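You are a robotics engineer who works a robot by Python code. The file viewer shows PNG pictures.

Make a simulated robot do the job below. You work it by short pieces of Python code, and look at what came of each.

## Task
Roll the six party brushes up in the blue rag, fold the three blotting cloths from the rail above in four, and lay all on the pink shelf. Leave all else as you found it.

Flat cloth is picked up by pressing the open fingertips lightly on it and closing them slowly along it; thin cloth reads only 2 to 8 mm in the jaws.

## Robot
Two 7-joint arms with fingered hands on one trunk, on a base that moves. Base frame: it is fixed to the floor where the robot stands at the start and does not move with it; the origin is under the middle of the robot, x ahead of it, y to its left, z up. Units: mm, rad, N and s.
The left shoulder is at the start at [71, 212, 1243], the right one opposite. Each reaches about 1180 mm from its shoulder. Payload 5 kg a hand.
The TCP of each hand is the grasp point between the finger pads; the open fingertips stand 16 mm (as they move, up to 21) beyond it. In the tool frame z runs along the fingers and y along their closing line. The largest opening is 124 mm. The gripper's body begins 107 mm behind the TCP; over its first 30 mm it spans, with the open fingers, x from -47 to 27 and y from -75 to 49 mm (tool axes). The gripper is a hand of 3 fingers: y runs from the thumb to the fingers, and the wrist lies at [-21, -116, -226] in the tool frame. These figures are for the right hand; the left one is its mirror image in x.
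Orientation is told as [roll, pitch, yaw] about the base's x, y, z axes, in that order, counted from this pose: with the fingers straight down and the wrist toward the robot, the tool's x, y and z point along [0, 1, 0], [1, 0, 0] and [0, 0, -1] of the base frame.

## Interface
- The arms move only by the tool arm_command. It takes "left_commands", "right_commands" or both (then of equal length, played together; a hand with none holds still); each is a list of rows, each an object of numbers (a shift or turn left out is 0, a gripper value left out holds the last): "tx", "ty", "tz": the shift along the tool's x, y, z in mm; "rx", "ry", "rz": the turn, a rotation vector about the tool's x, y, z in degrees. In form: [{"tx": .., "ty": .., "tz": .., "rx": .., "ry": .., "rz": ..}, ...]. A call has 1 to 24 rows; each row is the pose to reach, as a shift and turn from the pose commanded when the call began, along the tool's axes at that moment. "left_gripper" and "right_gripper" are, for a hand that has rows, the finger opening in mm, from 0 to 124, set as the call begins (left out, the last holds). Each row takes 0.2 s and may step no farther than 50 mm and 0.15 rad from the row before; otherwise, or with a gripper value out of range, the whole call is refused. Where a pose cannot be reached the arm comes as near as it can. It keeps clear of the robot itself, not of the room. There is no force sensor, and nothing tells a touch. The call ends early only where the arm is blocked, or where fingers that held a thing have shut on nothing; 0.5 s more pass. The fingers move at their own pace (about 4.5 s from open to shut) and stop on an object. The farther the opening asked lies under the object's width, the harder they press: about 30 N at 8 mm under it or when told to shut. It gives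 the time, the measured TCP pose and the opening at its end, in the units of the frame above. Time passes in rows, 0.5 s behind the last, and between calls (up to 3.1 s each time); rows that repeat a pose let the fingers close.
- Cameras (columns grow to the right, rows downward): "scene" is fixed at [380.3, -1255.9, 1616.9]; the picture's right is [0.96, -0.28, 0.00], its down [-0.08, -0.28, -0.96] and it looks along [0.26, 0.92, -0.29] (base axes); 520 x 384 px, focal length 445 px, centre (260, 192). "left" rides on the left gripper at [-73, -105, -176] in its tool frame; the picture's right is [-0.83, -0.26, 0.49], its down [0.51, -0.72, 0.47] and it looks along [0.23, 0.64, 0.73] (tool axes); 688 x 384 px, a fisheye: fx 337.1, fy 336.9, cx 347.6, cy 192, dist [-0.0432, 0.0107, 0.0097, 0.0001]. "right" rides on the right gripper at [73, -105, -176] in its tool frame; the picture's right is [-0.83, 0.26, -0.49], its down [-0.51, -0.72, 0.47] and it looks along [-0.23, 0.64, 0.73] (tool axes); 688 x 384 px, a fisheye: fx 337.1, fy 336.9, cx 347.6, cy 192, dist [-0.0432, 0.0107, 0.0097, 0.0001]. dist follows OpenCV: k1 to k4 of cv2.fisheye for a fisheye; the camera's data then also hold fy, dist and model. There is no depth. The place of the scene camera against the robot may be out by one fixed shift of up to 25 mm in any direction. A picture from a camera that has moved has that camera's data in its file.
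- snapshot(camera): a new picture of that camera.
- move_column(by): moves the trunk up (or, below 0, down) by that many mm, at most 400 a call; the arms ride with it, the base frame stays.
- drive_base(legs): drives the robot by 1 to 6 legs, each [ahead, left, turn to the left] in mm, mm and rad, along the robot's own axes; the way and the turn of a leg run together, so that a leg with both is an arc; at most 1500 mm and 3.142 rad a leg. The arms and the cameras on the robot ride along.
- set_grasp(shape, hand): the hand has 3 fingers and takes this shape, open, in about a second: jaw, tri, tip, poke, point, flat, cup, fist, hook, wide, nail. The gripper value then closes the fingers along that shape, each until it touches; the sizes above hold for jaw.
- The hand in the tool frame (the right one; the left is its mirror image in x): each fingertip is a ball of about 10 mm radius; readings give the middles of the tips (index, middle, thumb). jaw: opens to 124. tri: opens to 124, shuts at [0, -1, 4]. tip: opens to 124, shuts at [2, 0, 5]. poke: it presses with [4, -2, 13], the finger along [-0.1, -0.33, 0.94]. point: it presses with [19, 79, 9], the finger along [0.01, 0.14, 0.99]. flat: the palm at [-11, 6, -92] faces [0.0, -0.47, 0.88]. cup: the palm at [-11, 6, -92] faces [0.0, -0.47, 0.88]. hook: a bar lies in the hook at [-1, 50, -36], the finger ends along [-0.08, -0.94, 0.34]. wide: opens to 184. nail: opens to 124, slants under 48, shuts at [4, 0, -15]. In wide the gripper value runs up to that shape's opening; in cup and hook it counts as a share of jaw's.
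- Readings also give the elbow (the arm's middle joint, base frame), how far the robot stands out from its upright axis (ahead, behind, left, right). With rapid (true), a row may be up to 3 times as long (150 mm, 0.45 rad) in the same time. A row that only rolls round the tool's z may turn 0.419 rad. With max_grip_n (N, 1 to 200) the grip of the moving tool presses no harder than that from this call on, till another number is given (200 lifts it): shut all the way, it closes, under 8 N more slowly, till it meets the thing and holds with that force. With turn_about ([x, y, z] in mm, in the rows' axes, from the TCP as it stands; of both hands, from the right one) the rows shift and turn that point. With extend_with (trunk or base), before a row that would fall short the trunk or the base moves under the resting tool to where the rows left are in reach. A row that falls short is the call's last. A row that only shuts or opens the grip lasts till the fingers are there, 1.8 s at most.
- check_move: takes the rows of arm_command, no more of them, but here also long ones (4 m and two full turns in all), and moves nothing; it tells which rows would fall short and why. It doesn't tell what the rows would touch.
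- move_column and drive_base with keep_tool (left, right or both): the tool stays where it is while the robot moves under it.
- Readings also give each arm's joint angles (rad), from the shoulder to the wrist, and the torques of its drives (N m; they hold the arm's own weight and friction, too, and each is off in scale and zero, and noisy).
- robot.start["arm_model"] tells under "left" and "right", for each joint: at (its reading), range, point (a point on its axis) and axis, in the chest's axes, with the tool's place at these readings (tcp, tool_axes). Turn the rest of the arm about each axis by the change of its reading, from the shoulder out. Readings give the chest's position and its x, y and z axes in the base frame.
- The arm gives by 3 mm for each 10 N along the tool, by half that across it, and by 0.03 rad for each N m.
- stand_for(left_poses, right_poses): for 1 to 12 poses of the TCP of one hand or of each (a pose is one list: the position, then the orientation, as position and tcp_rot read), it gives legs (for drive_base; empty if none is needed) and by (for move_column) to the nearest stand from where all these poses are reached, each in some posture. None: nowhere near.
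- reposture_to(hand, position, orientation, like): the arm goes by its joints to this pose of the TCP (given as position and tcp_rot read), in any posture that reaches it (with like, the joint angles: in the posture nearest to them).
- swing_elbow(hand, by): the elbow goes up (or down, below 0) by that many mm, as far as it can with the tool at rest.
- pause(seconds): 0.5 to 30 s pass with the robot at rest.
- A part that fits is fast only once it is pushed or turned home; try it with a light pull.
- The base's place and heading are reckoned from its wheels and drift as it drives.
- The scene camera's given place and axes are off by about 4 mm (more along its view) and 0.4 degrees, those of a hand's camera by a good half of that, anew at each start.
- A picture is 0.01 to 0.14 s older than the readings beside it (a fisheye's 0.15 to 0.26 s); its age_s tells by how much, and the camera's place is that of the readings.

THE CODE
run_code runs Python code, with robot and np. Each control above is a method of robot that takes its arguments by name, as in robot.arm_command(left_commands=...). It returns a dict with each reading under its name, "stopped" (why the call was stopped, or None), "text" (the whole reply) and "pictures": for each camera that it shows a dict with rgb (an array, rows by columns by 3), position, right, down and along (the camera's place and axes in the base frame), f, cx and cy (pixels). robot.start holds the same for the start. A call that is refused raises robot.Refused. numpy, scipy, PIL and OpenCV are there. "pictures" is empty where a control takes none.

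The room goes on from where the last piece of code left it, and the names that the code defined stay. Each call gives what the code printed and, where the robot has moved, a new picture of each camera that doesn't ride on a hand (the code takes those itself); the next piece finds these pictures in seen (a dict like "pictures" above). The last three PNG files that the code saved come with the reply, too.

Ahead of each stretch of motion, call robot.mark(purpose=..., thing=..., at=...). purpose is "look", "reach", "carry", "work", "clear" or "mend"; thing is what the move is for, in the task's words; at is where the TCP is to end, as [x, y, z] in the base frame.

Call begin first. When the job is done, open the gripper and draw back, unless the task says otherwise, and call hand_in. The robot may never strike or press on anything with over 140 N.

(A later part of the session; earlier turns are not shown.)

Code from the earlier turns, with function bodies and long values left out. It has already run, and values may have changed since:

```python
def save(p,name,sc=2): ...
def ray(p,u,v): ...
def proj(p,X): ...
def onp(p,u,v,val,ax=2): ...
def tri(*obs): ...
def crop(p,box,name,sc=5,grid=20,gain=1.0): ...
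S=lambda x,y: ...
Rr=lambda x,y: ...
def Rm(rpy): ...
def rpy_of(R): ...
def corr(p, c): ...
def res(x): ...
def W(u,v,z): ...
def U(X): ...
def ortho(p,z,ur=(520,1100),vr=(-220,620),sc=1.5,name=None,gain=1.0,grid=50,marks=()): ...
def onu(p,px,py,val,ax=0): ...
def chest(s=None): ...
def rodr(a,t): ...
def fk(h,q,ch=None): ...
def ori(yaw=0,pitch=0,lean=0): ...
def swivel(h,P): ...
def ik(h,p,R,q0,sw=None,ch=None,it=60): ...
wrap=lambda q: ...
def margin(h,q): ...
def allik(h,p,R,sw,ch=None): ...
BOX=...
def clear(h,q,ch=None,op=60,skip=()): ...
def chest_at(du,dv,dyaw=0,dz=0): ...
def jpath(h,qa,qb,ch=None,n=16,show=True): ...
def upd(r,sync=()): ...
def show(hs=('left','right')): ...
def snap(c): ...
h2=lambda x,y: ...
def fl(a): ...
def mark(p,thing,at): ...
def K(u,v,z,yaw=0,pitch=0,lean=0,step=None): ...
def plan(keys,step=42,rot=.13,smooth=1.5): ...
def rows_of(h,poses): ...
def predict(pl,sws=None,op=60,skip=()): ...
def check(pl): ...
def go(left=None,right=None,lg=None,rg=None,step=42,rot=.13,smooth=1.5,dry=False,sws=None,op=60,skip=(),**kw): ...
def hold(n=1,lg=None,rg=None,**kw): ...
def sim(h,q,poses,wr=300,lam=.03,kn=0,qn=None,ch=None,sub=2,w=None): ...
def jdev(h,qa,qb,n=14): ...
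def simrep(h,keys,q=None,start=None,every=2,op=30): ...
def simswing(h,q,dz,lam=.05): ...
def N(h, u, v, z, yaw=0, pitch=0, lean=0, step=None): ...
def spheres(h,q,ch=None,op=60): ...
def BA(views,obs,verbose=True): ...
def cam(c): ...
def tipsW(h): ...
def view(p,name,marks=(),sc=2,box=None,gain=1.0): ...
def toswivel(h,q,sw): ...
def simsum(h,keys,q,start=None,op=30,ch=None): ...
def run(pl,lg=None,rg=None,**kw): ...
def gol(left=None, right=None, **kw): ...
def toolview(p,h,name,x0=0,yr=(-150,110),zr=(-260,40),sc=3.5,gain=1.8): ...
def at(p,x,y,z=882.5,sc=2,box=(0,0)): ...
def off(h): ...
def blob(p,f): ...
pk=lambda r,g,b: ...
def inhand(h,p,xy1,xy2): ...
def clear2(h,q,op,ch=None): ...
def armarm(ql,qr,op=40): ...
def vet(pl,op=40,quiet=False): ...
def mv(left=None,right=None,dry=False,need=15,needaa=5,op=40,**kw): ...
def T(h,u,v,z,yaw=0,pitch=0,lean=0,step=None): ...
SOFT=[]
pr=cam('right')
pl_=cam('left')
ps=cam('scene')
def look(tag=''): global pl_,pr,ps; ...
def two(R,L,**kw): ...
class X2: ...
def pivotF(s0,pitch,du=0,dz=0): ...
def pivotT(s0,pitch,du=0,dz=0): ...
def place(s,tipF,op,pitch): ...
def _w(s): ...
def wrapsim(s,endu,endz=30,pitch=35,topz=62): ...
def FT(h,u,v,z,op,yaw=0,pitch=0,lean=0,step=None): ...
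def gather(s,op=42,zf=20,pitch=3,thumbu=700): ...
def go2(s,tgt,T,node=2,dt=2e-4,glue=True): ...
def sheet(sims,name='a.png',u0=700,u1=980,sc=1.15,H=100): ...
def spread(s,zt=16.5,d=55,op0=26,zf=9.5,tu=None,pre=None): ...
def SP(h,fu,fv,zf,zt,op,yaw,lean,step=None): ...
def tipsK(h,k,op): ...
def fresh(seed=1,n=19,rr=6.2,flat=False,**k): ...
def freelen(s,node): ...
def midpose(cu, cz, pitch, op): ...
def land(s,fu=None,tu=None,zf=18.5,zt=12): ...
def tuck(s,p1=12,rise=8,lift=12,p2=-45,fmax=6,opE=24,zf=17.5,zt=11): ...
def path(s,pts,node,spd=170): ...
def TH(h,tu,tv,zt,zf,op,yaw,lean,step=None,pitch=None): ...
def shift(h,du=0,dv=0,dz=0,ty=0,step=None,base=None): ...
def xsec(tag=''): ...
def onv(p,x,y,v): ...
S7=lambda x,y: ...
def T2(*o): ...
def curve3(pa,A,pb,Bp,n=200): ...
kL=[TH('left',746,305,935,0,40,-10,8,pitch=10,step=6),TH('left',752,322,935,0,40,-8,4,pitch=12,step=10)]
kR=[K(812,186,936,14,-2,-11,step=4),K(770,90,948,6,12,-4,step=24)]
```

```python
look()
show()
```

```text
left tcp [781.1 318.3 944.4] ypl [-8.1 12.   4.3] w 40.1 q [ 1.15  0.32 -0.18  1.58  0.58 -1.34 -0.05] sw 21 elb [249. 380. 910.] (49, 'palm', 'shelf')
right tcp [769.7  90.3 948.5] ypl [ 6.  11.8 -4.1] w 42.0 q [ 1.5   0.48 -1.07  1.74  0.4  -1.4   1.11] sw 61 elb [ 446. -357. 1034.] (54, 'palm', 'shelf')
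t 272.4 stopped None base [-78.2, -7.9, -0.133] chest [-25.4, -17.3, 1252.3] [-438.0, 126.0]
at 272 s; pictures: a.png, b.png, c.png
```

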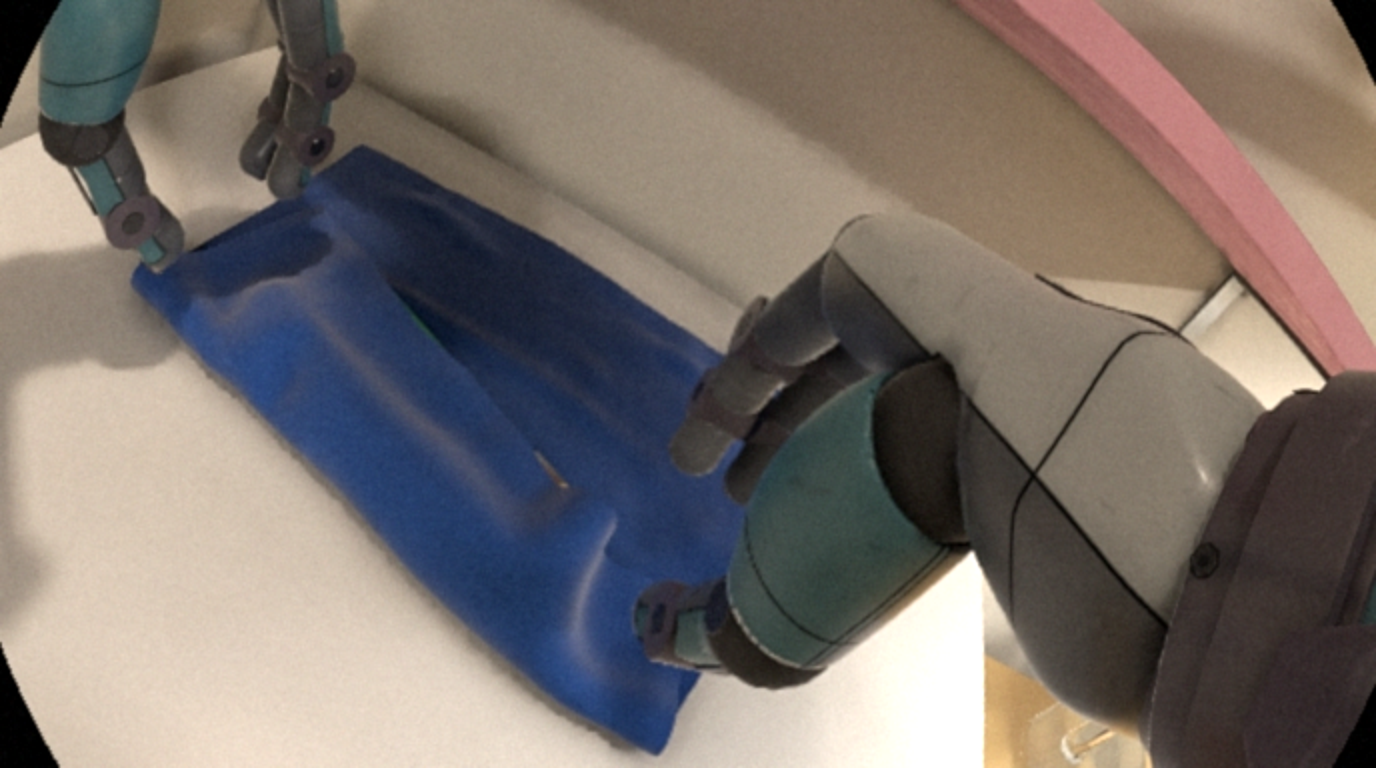

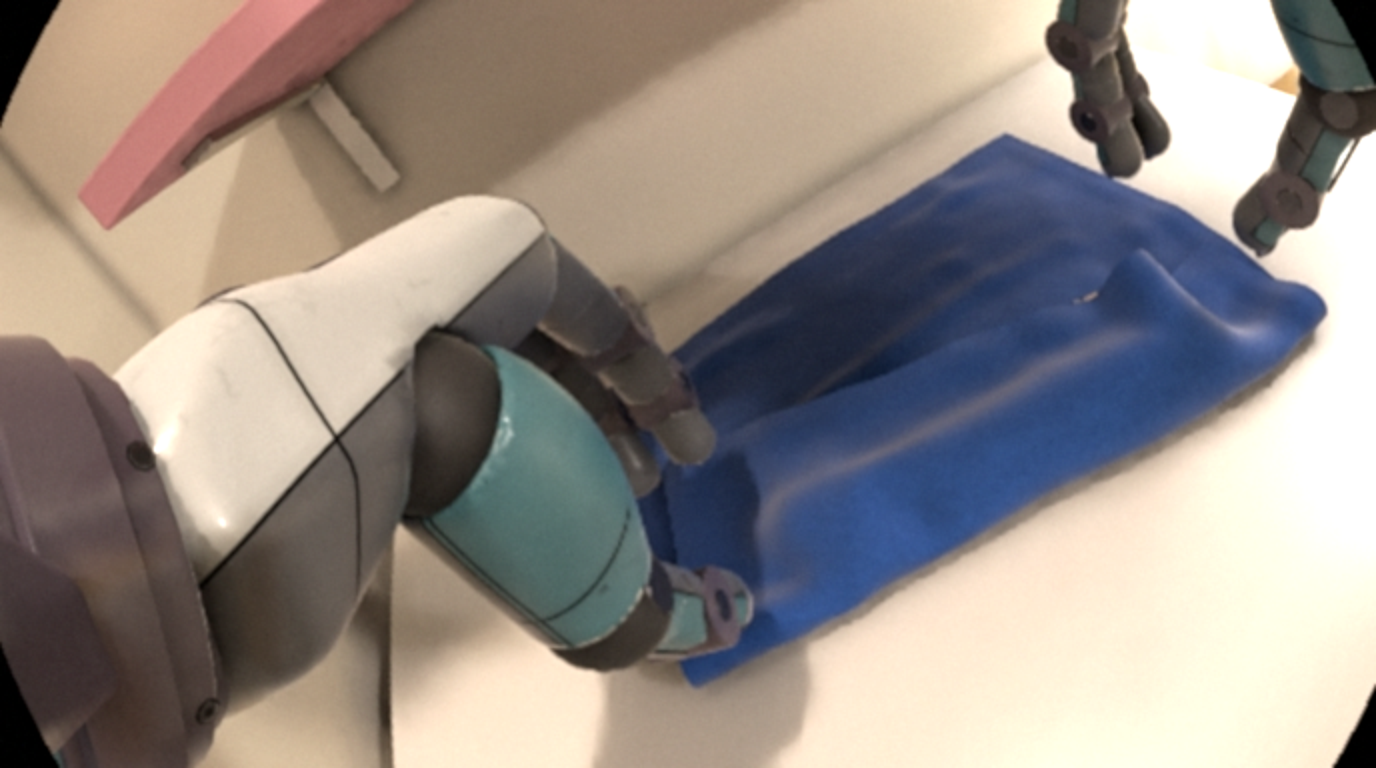

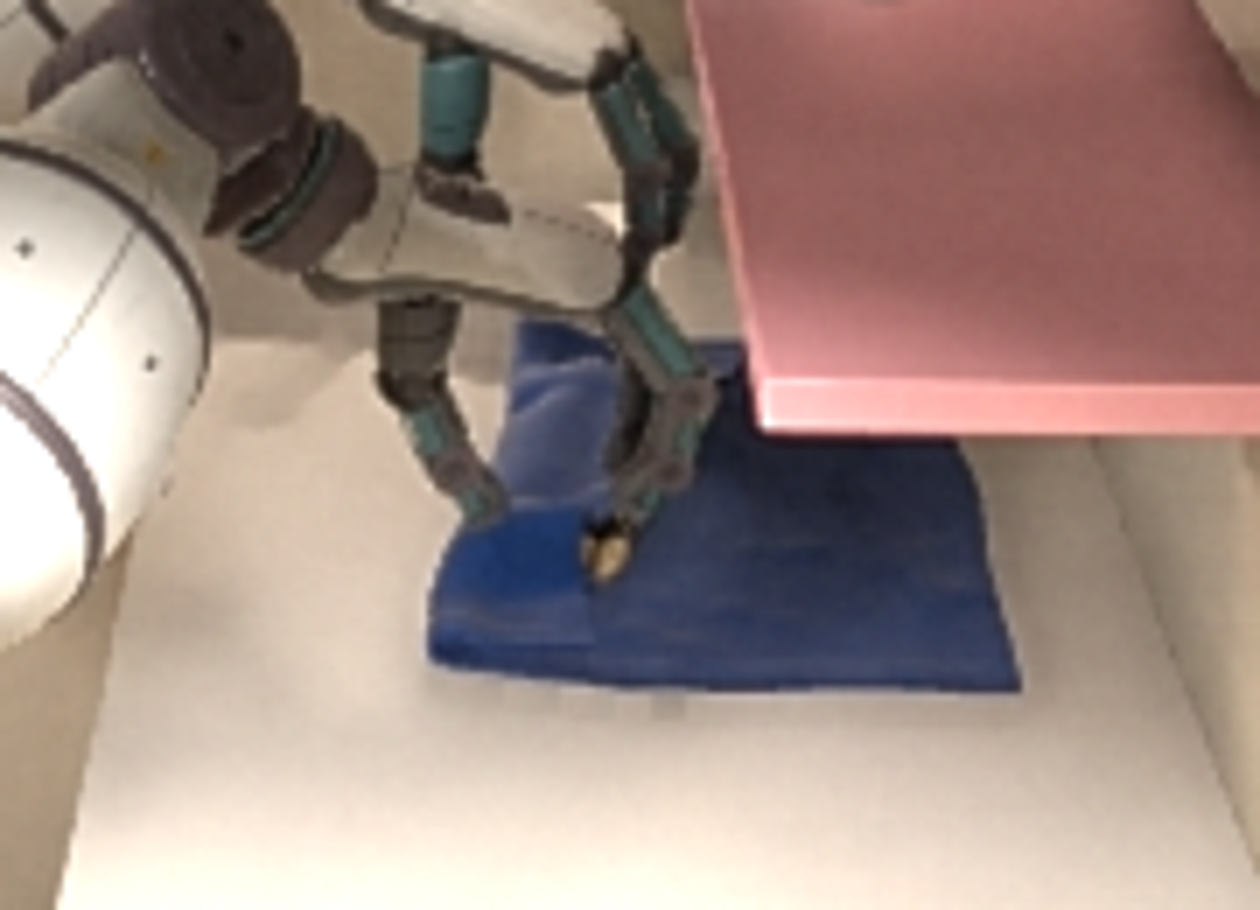

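```python
ortho(pr,885,ur=(660,1020),vr=(0,400),sc=2.5,name='a.png',gain=1.8)
ortho(pl_,885,ur=(660,1020),vr=(0,400),sc=2.5,name='b.png',gain=1.8)
view(ps,'c.png',sc=14,box=(250,270,360,330),gain=2.2)
print(BOX,SOFT)
```

```text
{'back': ([1037, -2000, 0], [1200, 2000, 2500]), 'leftwall': ([-2000, 586, 0], [2000, 800, 2500]), 'table': ([560, -127, 0], [1037, 533, 877.0]), 'shelf': ([827, -204, 1124], [1037, 414, 1145]), 'rail': ([722, -266, 1325], [775, 586, 1490]), 'brR': ([747, -258, 1470], [1037, -246, 1484]), 'brL': ([747, 564, 1470], [1037, 576, 1484]), 'lamp': ([570, -590, 1335], [870, -265, 1440]), 'lamp2': ([680, -430, 1420], [1037, -330, 1560]), 'desk': ([200, -1400, 0], [1000, -205, 745]), 'carafe': ([820, -440, 740], [960, -280, 990])} []
at 272 s; pictures: a.png, b.png, c.png
```

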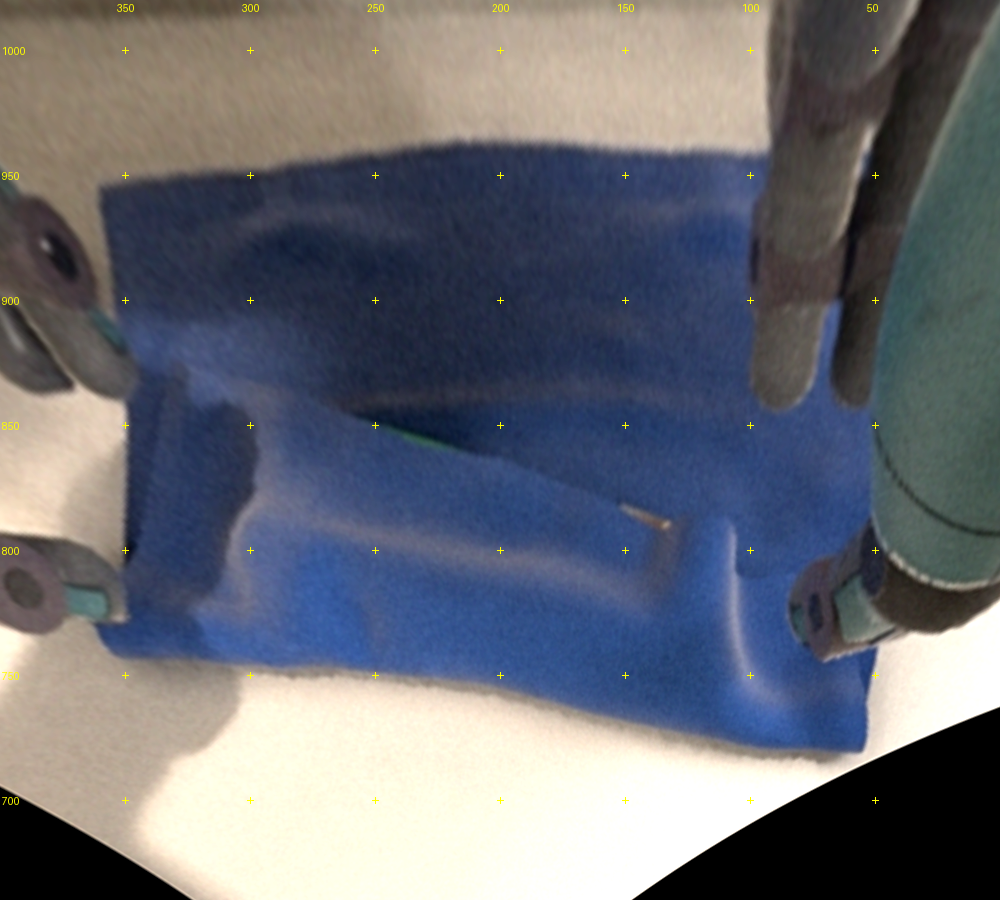

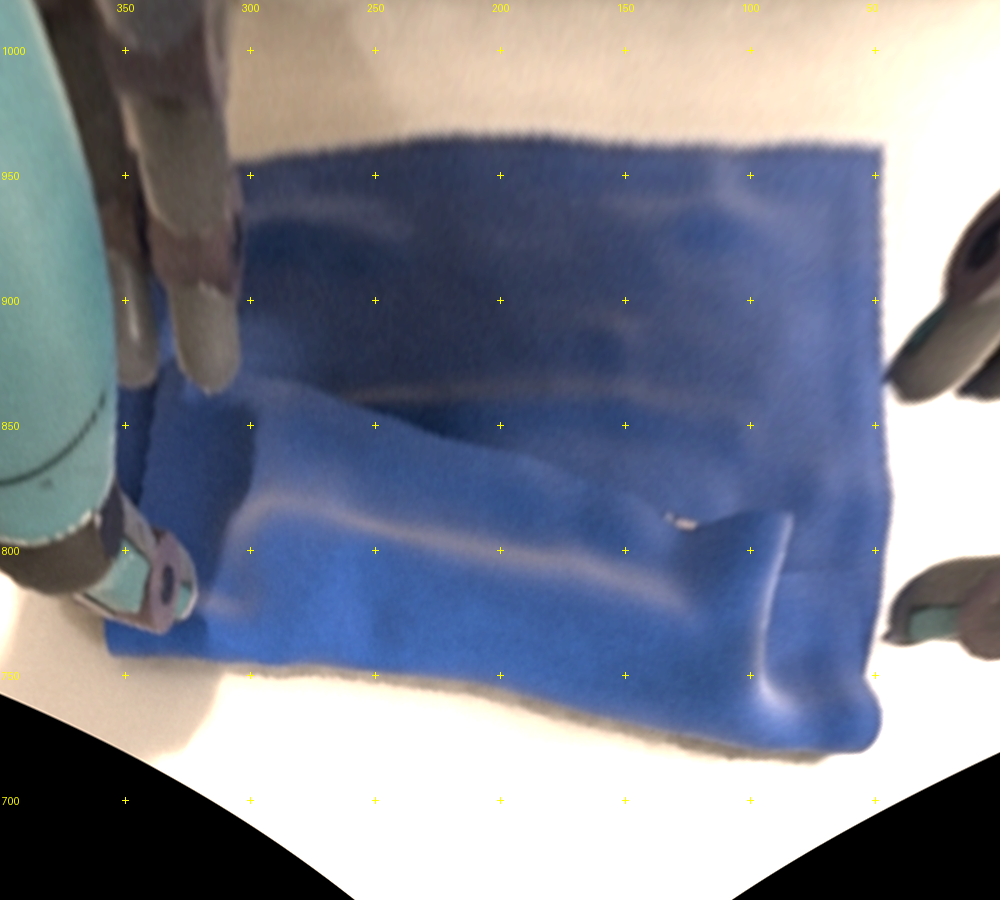

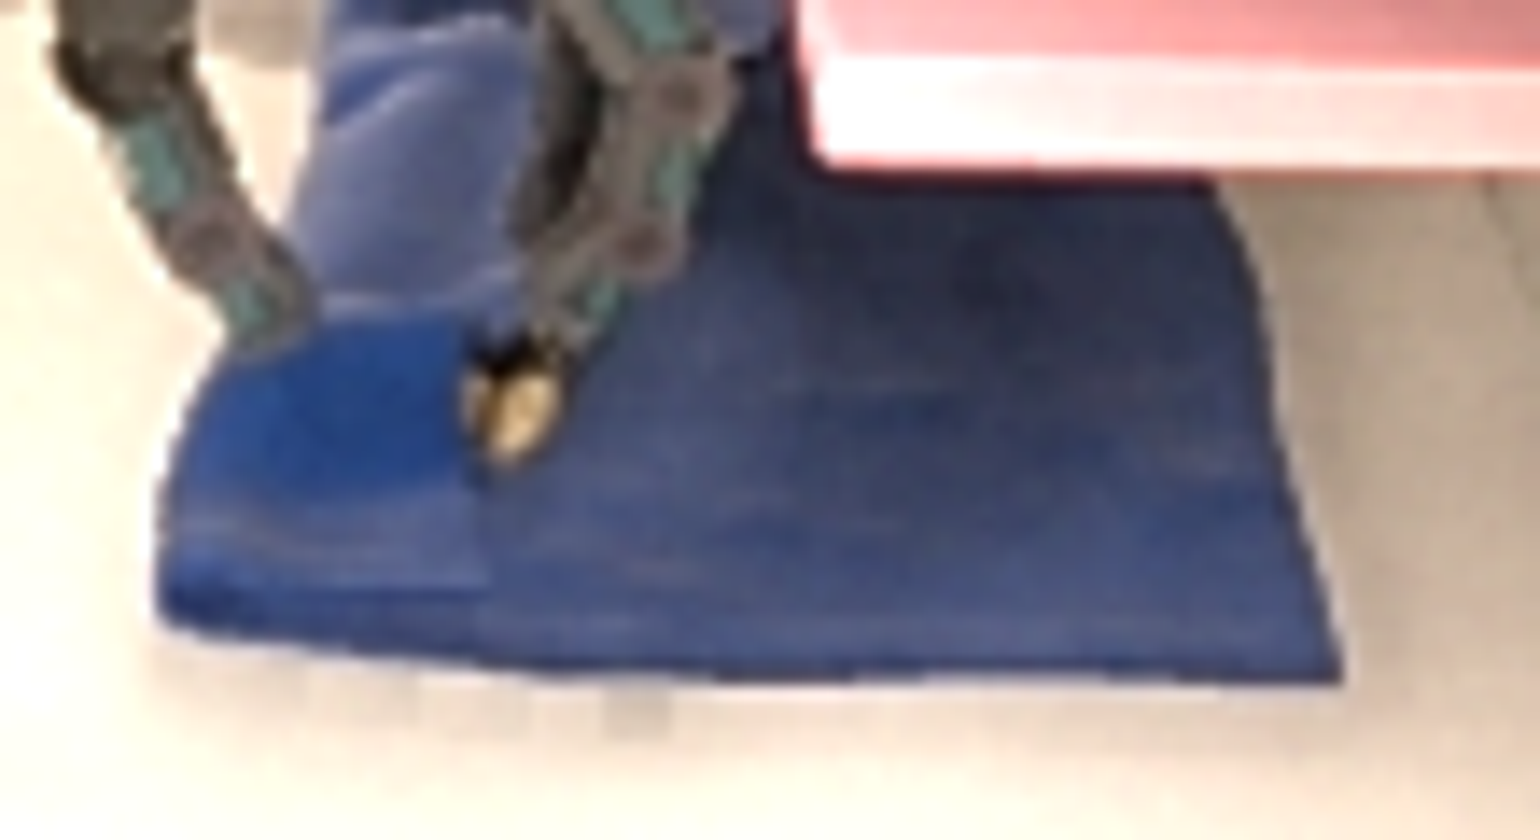

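```python
L=[TH('left',772,329,906,0,40,-3,2,pitch=18,step=18),TH('left',772,329,894.3,0,40,-3,2,pitch=18,step=6),TH('left',772,329,894.3,0,40,-3,2,pitch=18),TH('left',692,331,894.3,0,40,-3,2,pitch=18,step=9)]
R=[TH('right',742,76,908,0,40,1,-2,pitch=18,step=18),TH('right',742,76,892.3,0,40,1,-2,pitch=18,step=6),TH('right',742,76,892.3,0,40,1,-2,pitch=18),TH('right',682,75.5,892.3,0,40,1,-2,pitch=18,step=9)]
print(tipsK('left',L[1],40),tipsK('right',R[1],40))
pl,Q=mv(left=L,right=R,dry=True,smooth=1.0)
```

```text
[[828.7 317.4 910.9]
 [830.5 341.9 910.2]
 [772.  329.  894.3]] [[799.1  85.6 908.9]
 [800.   61.1 908.2]
 [742.   76.  892.3]]
 vet 15 rows {'left': ((53, 'palm', 'shelf', 0), 'marg', (0.69, 2), 'sw', 22, 'err', 0), 'right': ((61, 'palm', 'shelf', 0), 'marg', (0.49, 6), 'sw', 62, 'err', 0)} arms (75, 'cam', 'cam', 5)
 check: every row is in reach
left fingertips at the last pose, as now bent (base frame): [[810.0, 84.0, 911.0], [819.0, 107.0, 911.0], [758.0, 112.0, 894.0]]
right fingertips at the last pose, as now bent (base frame): [[732.0, -137.0, 910.0], [725.0, -160.0, 909.0], [673.0, -129.0, 892.0]]
at 272 s; pictures: scene
```

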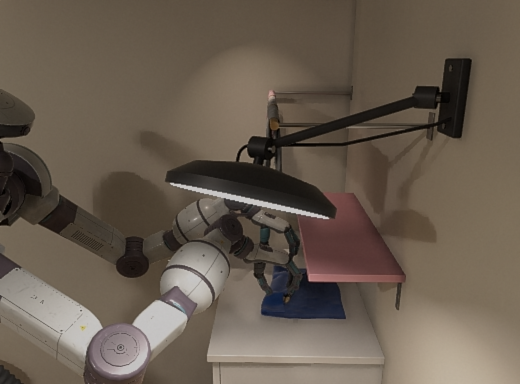

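```python
mark('work','blue rag with the party brushes',(712,76,900))
L=[L[0],L[1],L[3]];R=[R[0],R[1],R[3]]
mv(left=L,right=R,smooth=0.8)
look();show()
```

```text
vet 15 rows {'left': ((54, 'palm', 'shelf', 0), 'marg', (0.69, 2), 'sw', 22, 'err', 0), 'right': ((62, 'palm', 'shelf', 0), 'marg', (0.49, 6), 'sw', 62, 'err', 0)} arms (75, 'cam', 'cam', 5)
 off left [-0.4 -0.7  2.3]
 off right [ 0.2 -0.   2.4]
left tcp [719.4 329.  908.9] ypl [-2.8 17.9  2.2] w 40.5 q [ 0.93  0.34 -0.12  1.81  0.46 -1.24  0.03] sw 21 elb [167. 379. 853.] (62, 'thumb', 'table')
right tcp [710.1  75.9 907. ] ypl [ 0.9 18.  -2. ] w 41.2 q [ 1.4   0.52 -1.15  1.91  0.15 -1.52  1.28] sw 63 elb [ 420. -376.  999.] (59, 'thumb', 'table')
t 275.8 stopped None base [-78.3, -7.9, -0.133] chest [-26.1, -17.7, 1252.6] [-438.0, 126.0]
at 276 s; pictures: scene, a.png, b.png, c.png
```

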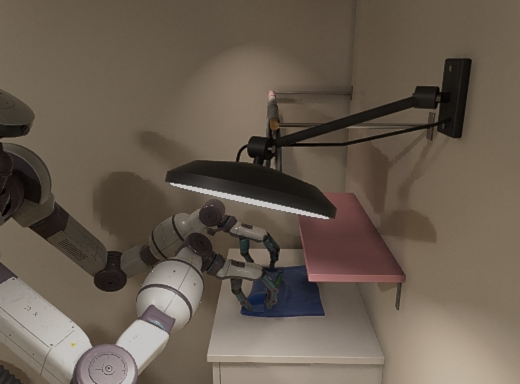

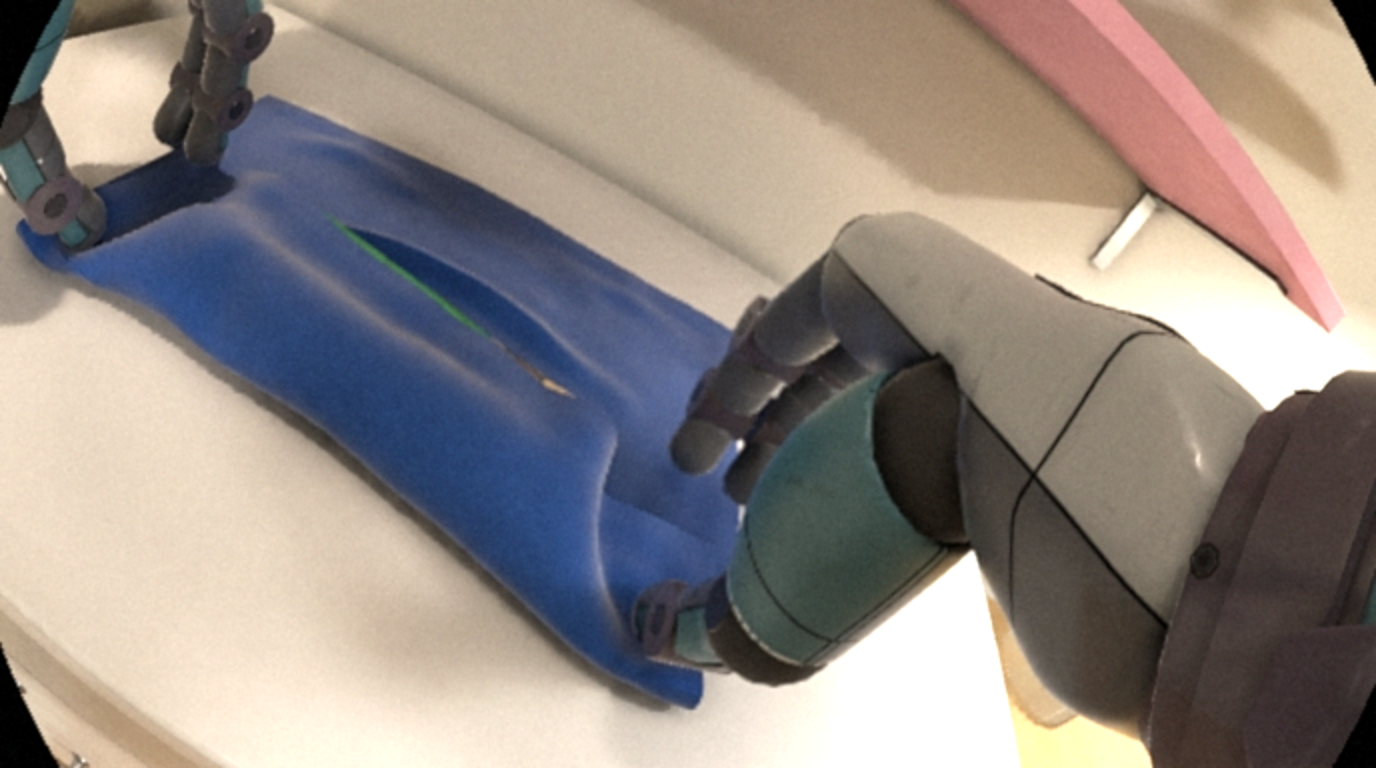

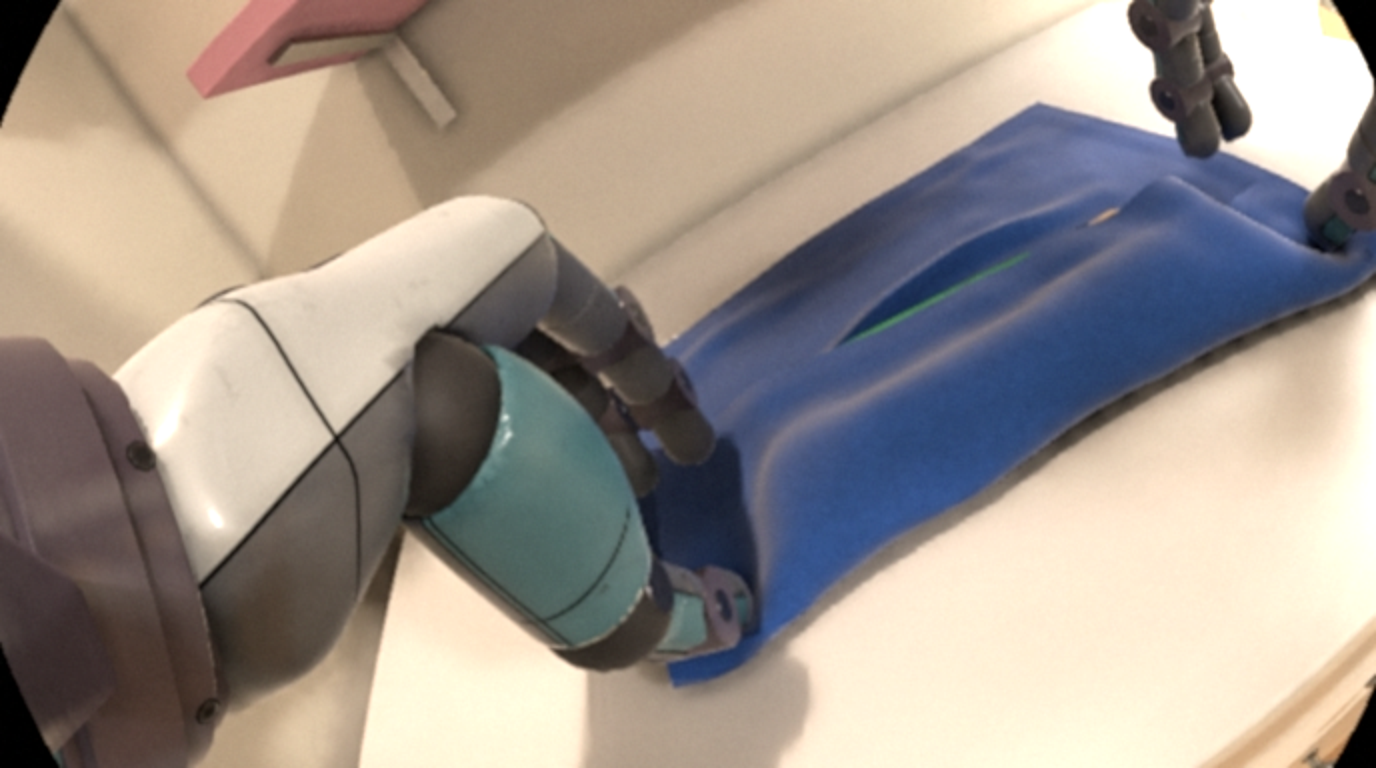

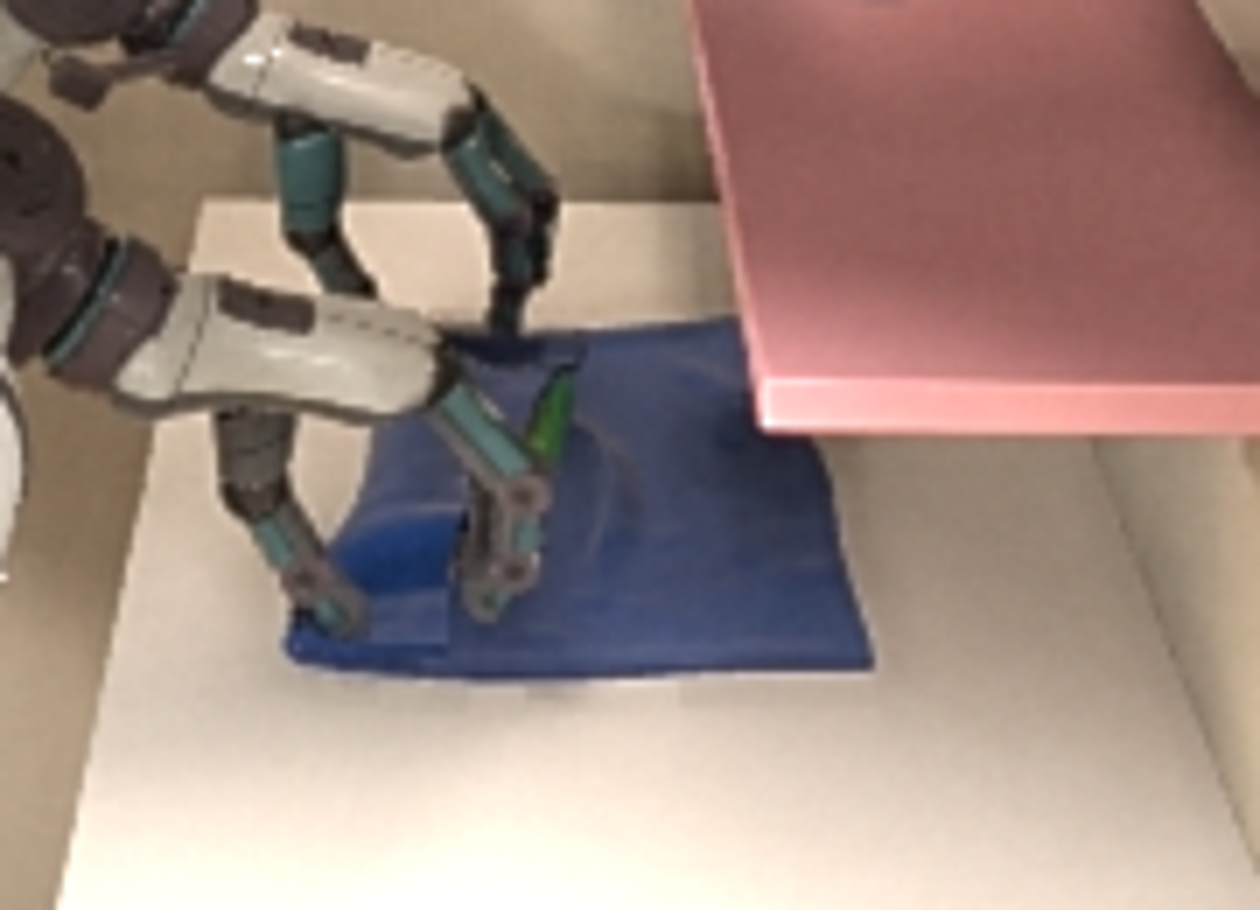

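```python
ortho(pr,881,ur=(620,980),vr=(0,400),sc=2.5,name='a.png',gain=1.8)
ortho(pl_,881,ur=(620,980),vr=(0,400),sc=2.5,name='b.png',gain=1.8)
view(ps,'c.png',sc=14,box=(235,260,345,325),gain=2.2)
```

```text
at 276 s; pictures: a.png, b.png, c.png
```

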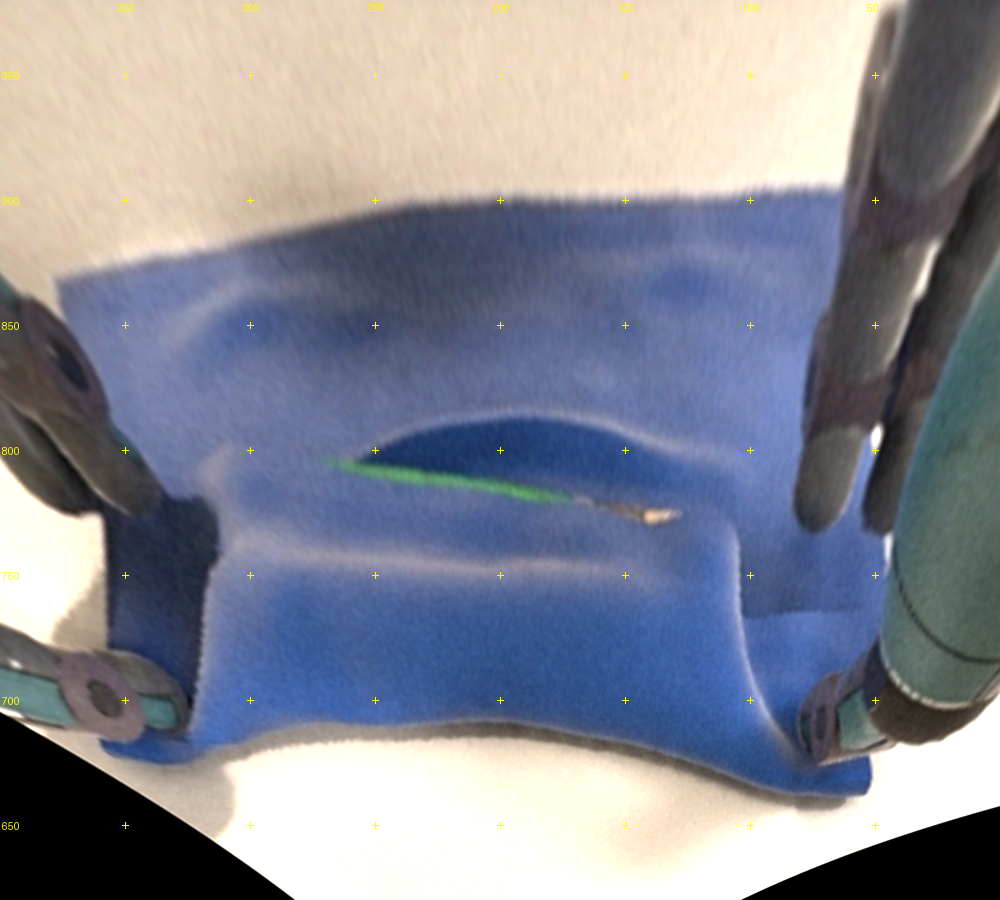

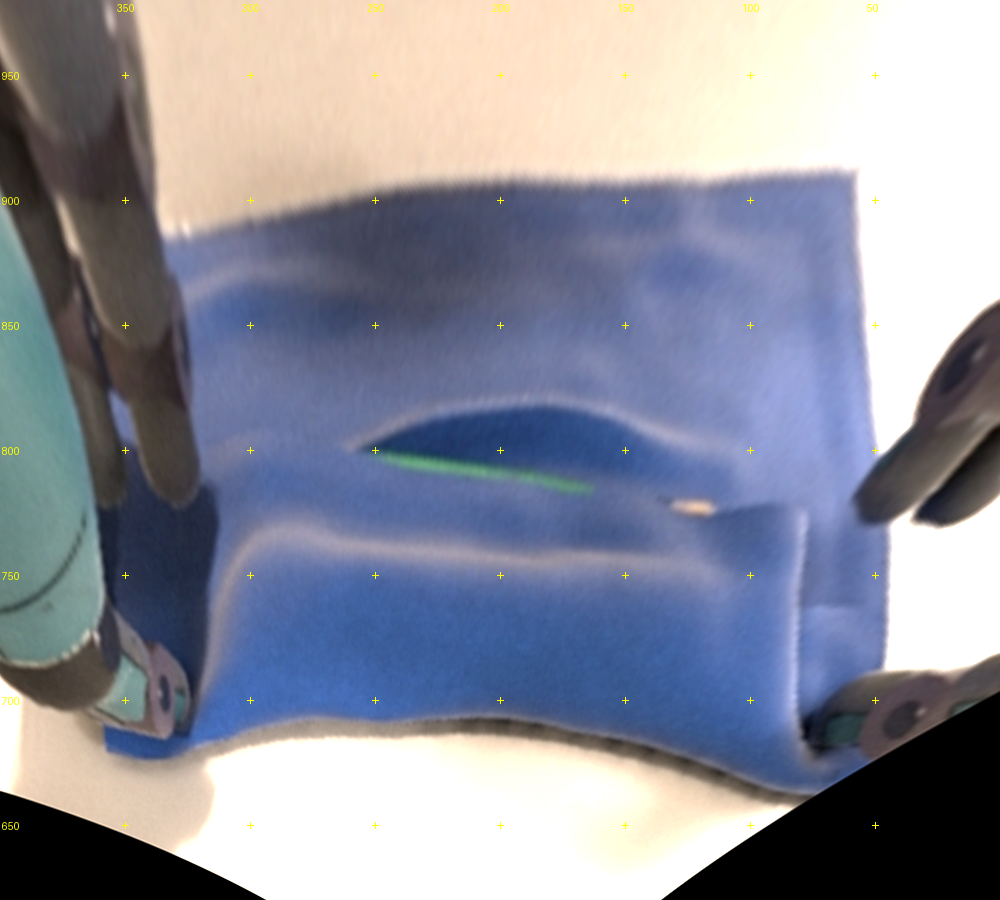

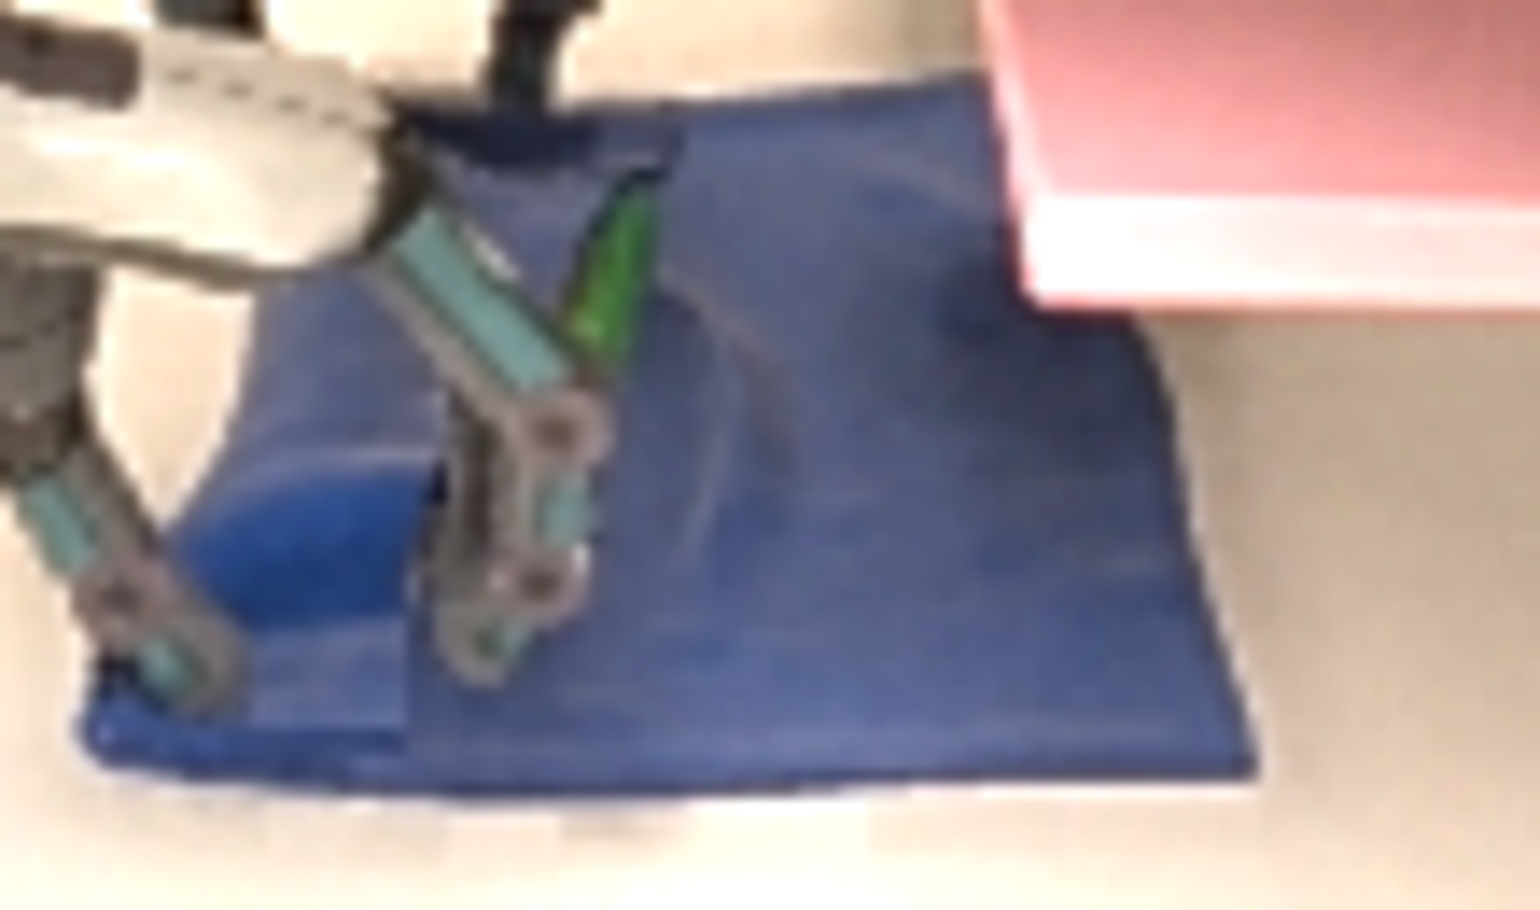

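```python
import copy,time,os
print(os.cpu_count())
def now(seed=0,n=21,rr=6.6,edge=774,**k):
    s=X2(n=n,seed=seed,rr=rr,**k);rc=1.85;rg=np.random.default_rng(seed)
    far=903+(774-edge)*0
    pts=np.array([(far,rc),(696,rc)]+[(696-10*np.sin(a),rc+10-10*np.cos(a)) for a in np.linspace(0,np.pi,8)[1:]]+[(716,rc+30),(732,rc+30),(755,rc+20),(edge,rc+18)],float)
    cs=np.r_[0,np.cumsum(np.linalg.norm(np.diff(pts,axis=0),axis=1))];t=np.linspace(0,cs[-1],n)
    s.x[:n]=np.c_[np.interp(t,cs,pts[:,0]),np.interp(t,cs,pts[:,1])];s.l0[:]=cs[-1]/(n-1)*.997
    ru=np.array([712,725.4,738.8,754,771,718.7+13.4*(seed%2)]);s.x[n:n+6]=np.c_[ru,2*rc+rr+np.array([0,0,0,0,0,1.74*rr])];s.gp=None;s.Ltot=cs[-1]
    return go2(s,None,.4,glue=False)
t0=time.time()
sims=[]
for seed,kw in((0,{}),(1,dict(murr=.7,murod=.9)),(2,dict(murr=.7,murod=.9,mucc=1.0)),(3,dict(murr=.3,murod=.5))):
    s=now(seed,**kw).shot('start')
    for p in [(850,40),(815,75),(790,92),(770,100),(735,80),(700,55),(680,25)]:
        path(s,[p],2).shot(str(p))
    go2(s,None,.5,glue=False).shot('rel')
    sims.append(s)
print(time.time()-t0,s.Ltot)
sheet(sims,u0=620,u1=910,sc=1.1,H=110)
```

```text
2
13.232959985733032 320.69845611139374
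at 276 s; pictures: a.png
```

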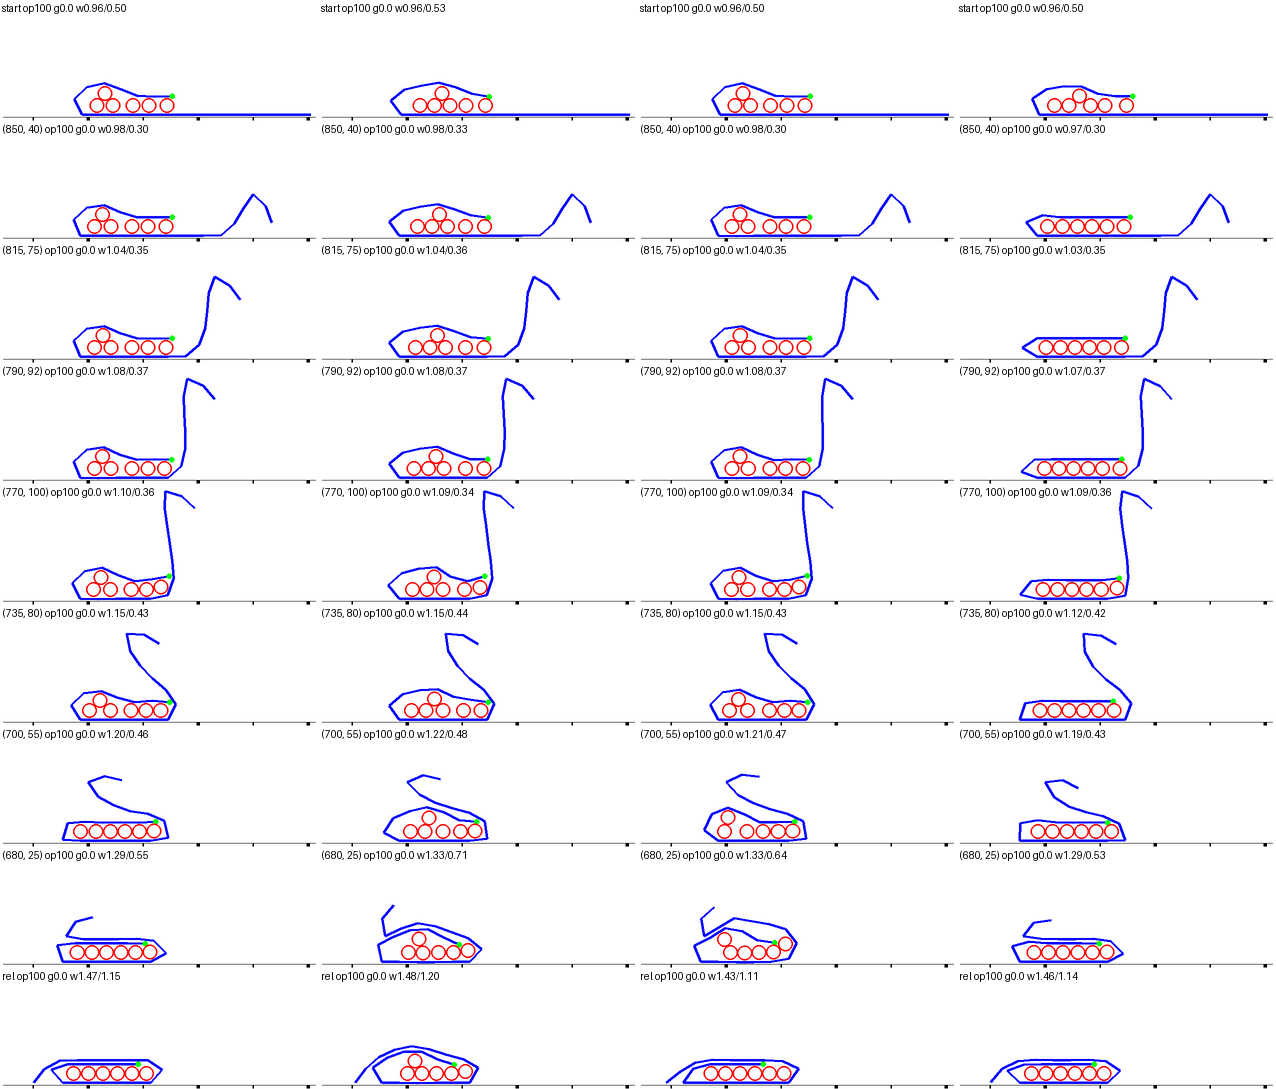

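```python
t0=time.time()
sims=[]
for seed,kw in((0,dict(murr=1.,murod=1.,mucc=1.)),(1,dict(murr=1.,murod=1.,mucc=.6)),(2,dict(murr=1.,murod=1.,mucc=1.0,edge=792)),(3,dict(murr=.7,murod=.8,mucc=.7,edge=792))):
    s=now(seed,**kw).shot('start')
    path(s,[(850,40),(815,75),(790,92)],2)
    for p in [(770,104),(758,116),(746,128),(734,140),(722,152),(710,164)]:
        path(s,[p],2,spd=80).shot(str(p))
    sims.append(s)
print(time.time()-t0,s.Ltot)
sheet(sims,u0=620,u1=850,sc=1.4,H=90)
```

```text
17.510507106781006 338.64749756414875
at 276 s; pictures: a.png
```

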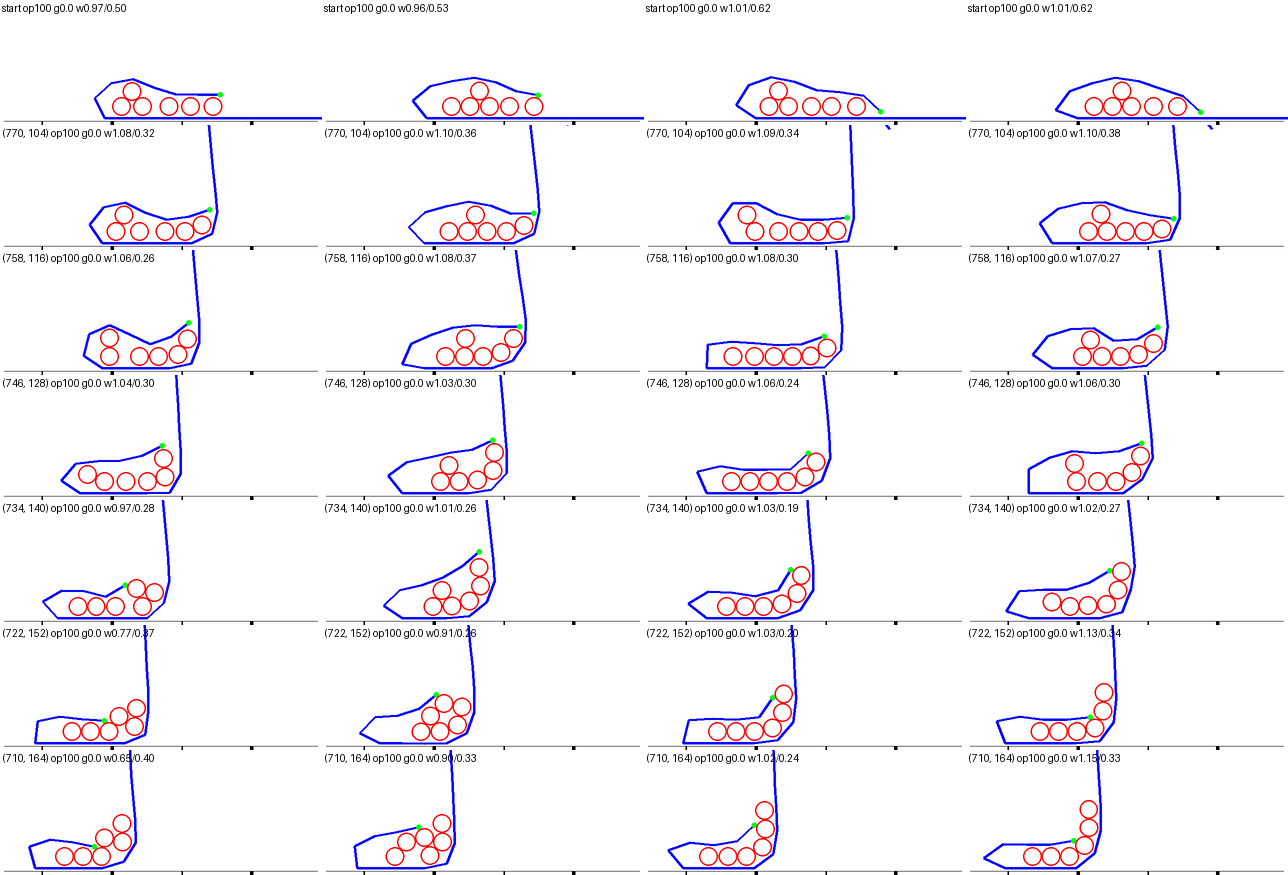

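```python
t0=time.time()
def cinch(s,tu=792,d=45,op0=20,zt=15.5,zf=12.0):
    def pose_for(fu,op):
        sp=op+19.5;a=np.arcsin((zf-zt+1.5)/sp);z=np.array([np.sin(a),-np.cos(a)]);y=np.array([np.cos(a),np.sin(a)])
        p=np.array([fu,zf])-y*(op/2+9.5)-z*5
        return np.array([p[0],p[1],np.degrees(a)])
    fu=tu+op0+19.5;s.op=op0;s.pose=pose_for(fu,op0)+[0,30,0];s.setf()
    s.go(pose_for(fu,op0),.4).shot('down')
    for k in (1,2,3):
        s.go(lambda s_,t:pose_for(fu,s_.op),d/3/27,op=op0+d*k/3).shot('sweep')
    s.go(s.pose+[8,40,0],.4).shot('up')
    return s
sims=[]
for seed,kw in((0,dict(murr=1.,murod=1.,mucc=1.)),(1,dict(murr=1.,murod=1.,mucc=.6)),(2,dict(murr=.6,murod=.7,mucc=1.0)),(3,dict(murr=.6,murod=.8,mucc=.7))):
    s=now(seed,**kw).shot('start');cinch(s,d=51)
    path(s,[(850,40),(810,80),(770,112),(738,128),(700,112),(660,75),(635,35),(628,14)],2).shot('wrap')
    go2(s,None,.5,glue=False).shot('rel')
    sims.append(s)
print(time.time()-t0,s.Ltot)
sheet(sims,u0=590,u1=860,sc=1.2,H=80)
```

```text
42.08425760269165 320.69845611139374
at 276 s; pictures: a.png
```

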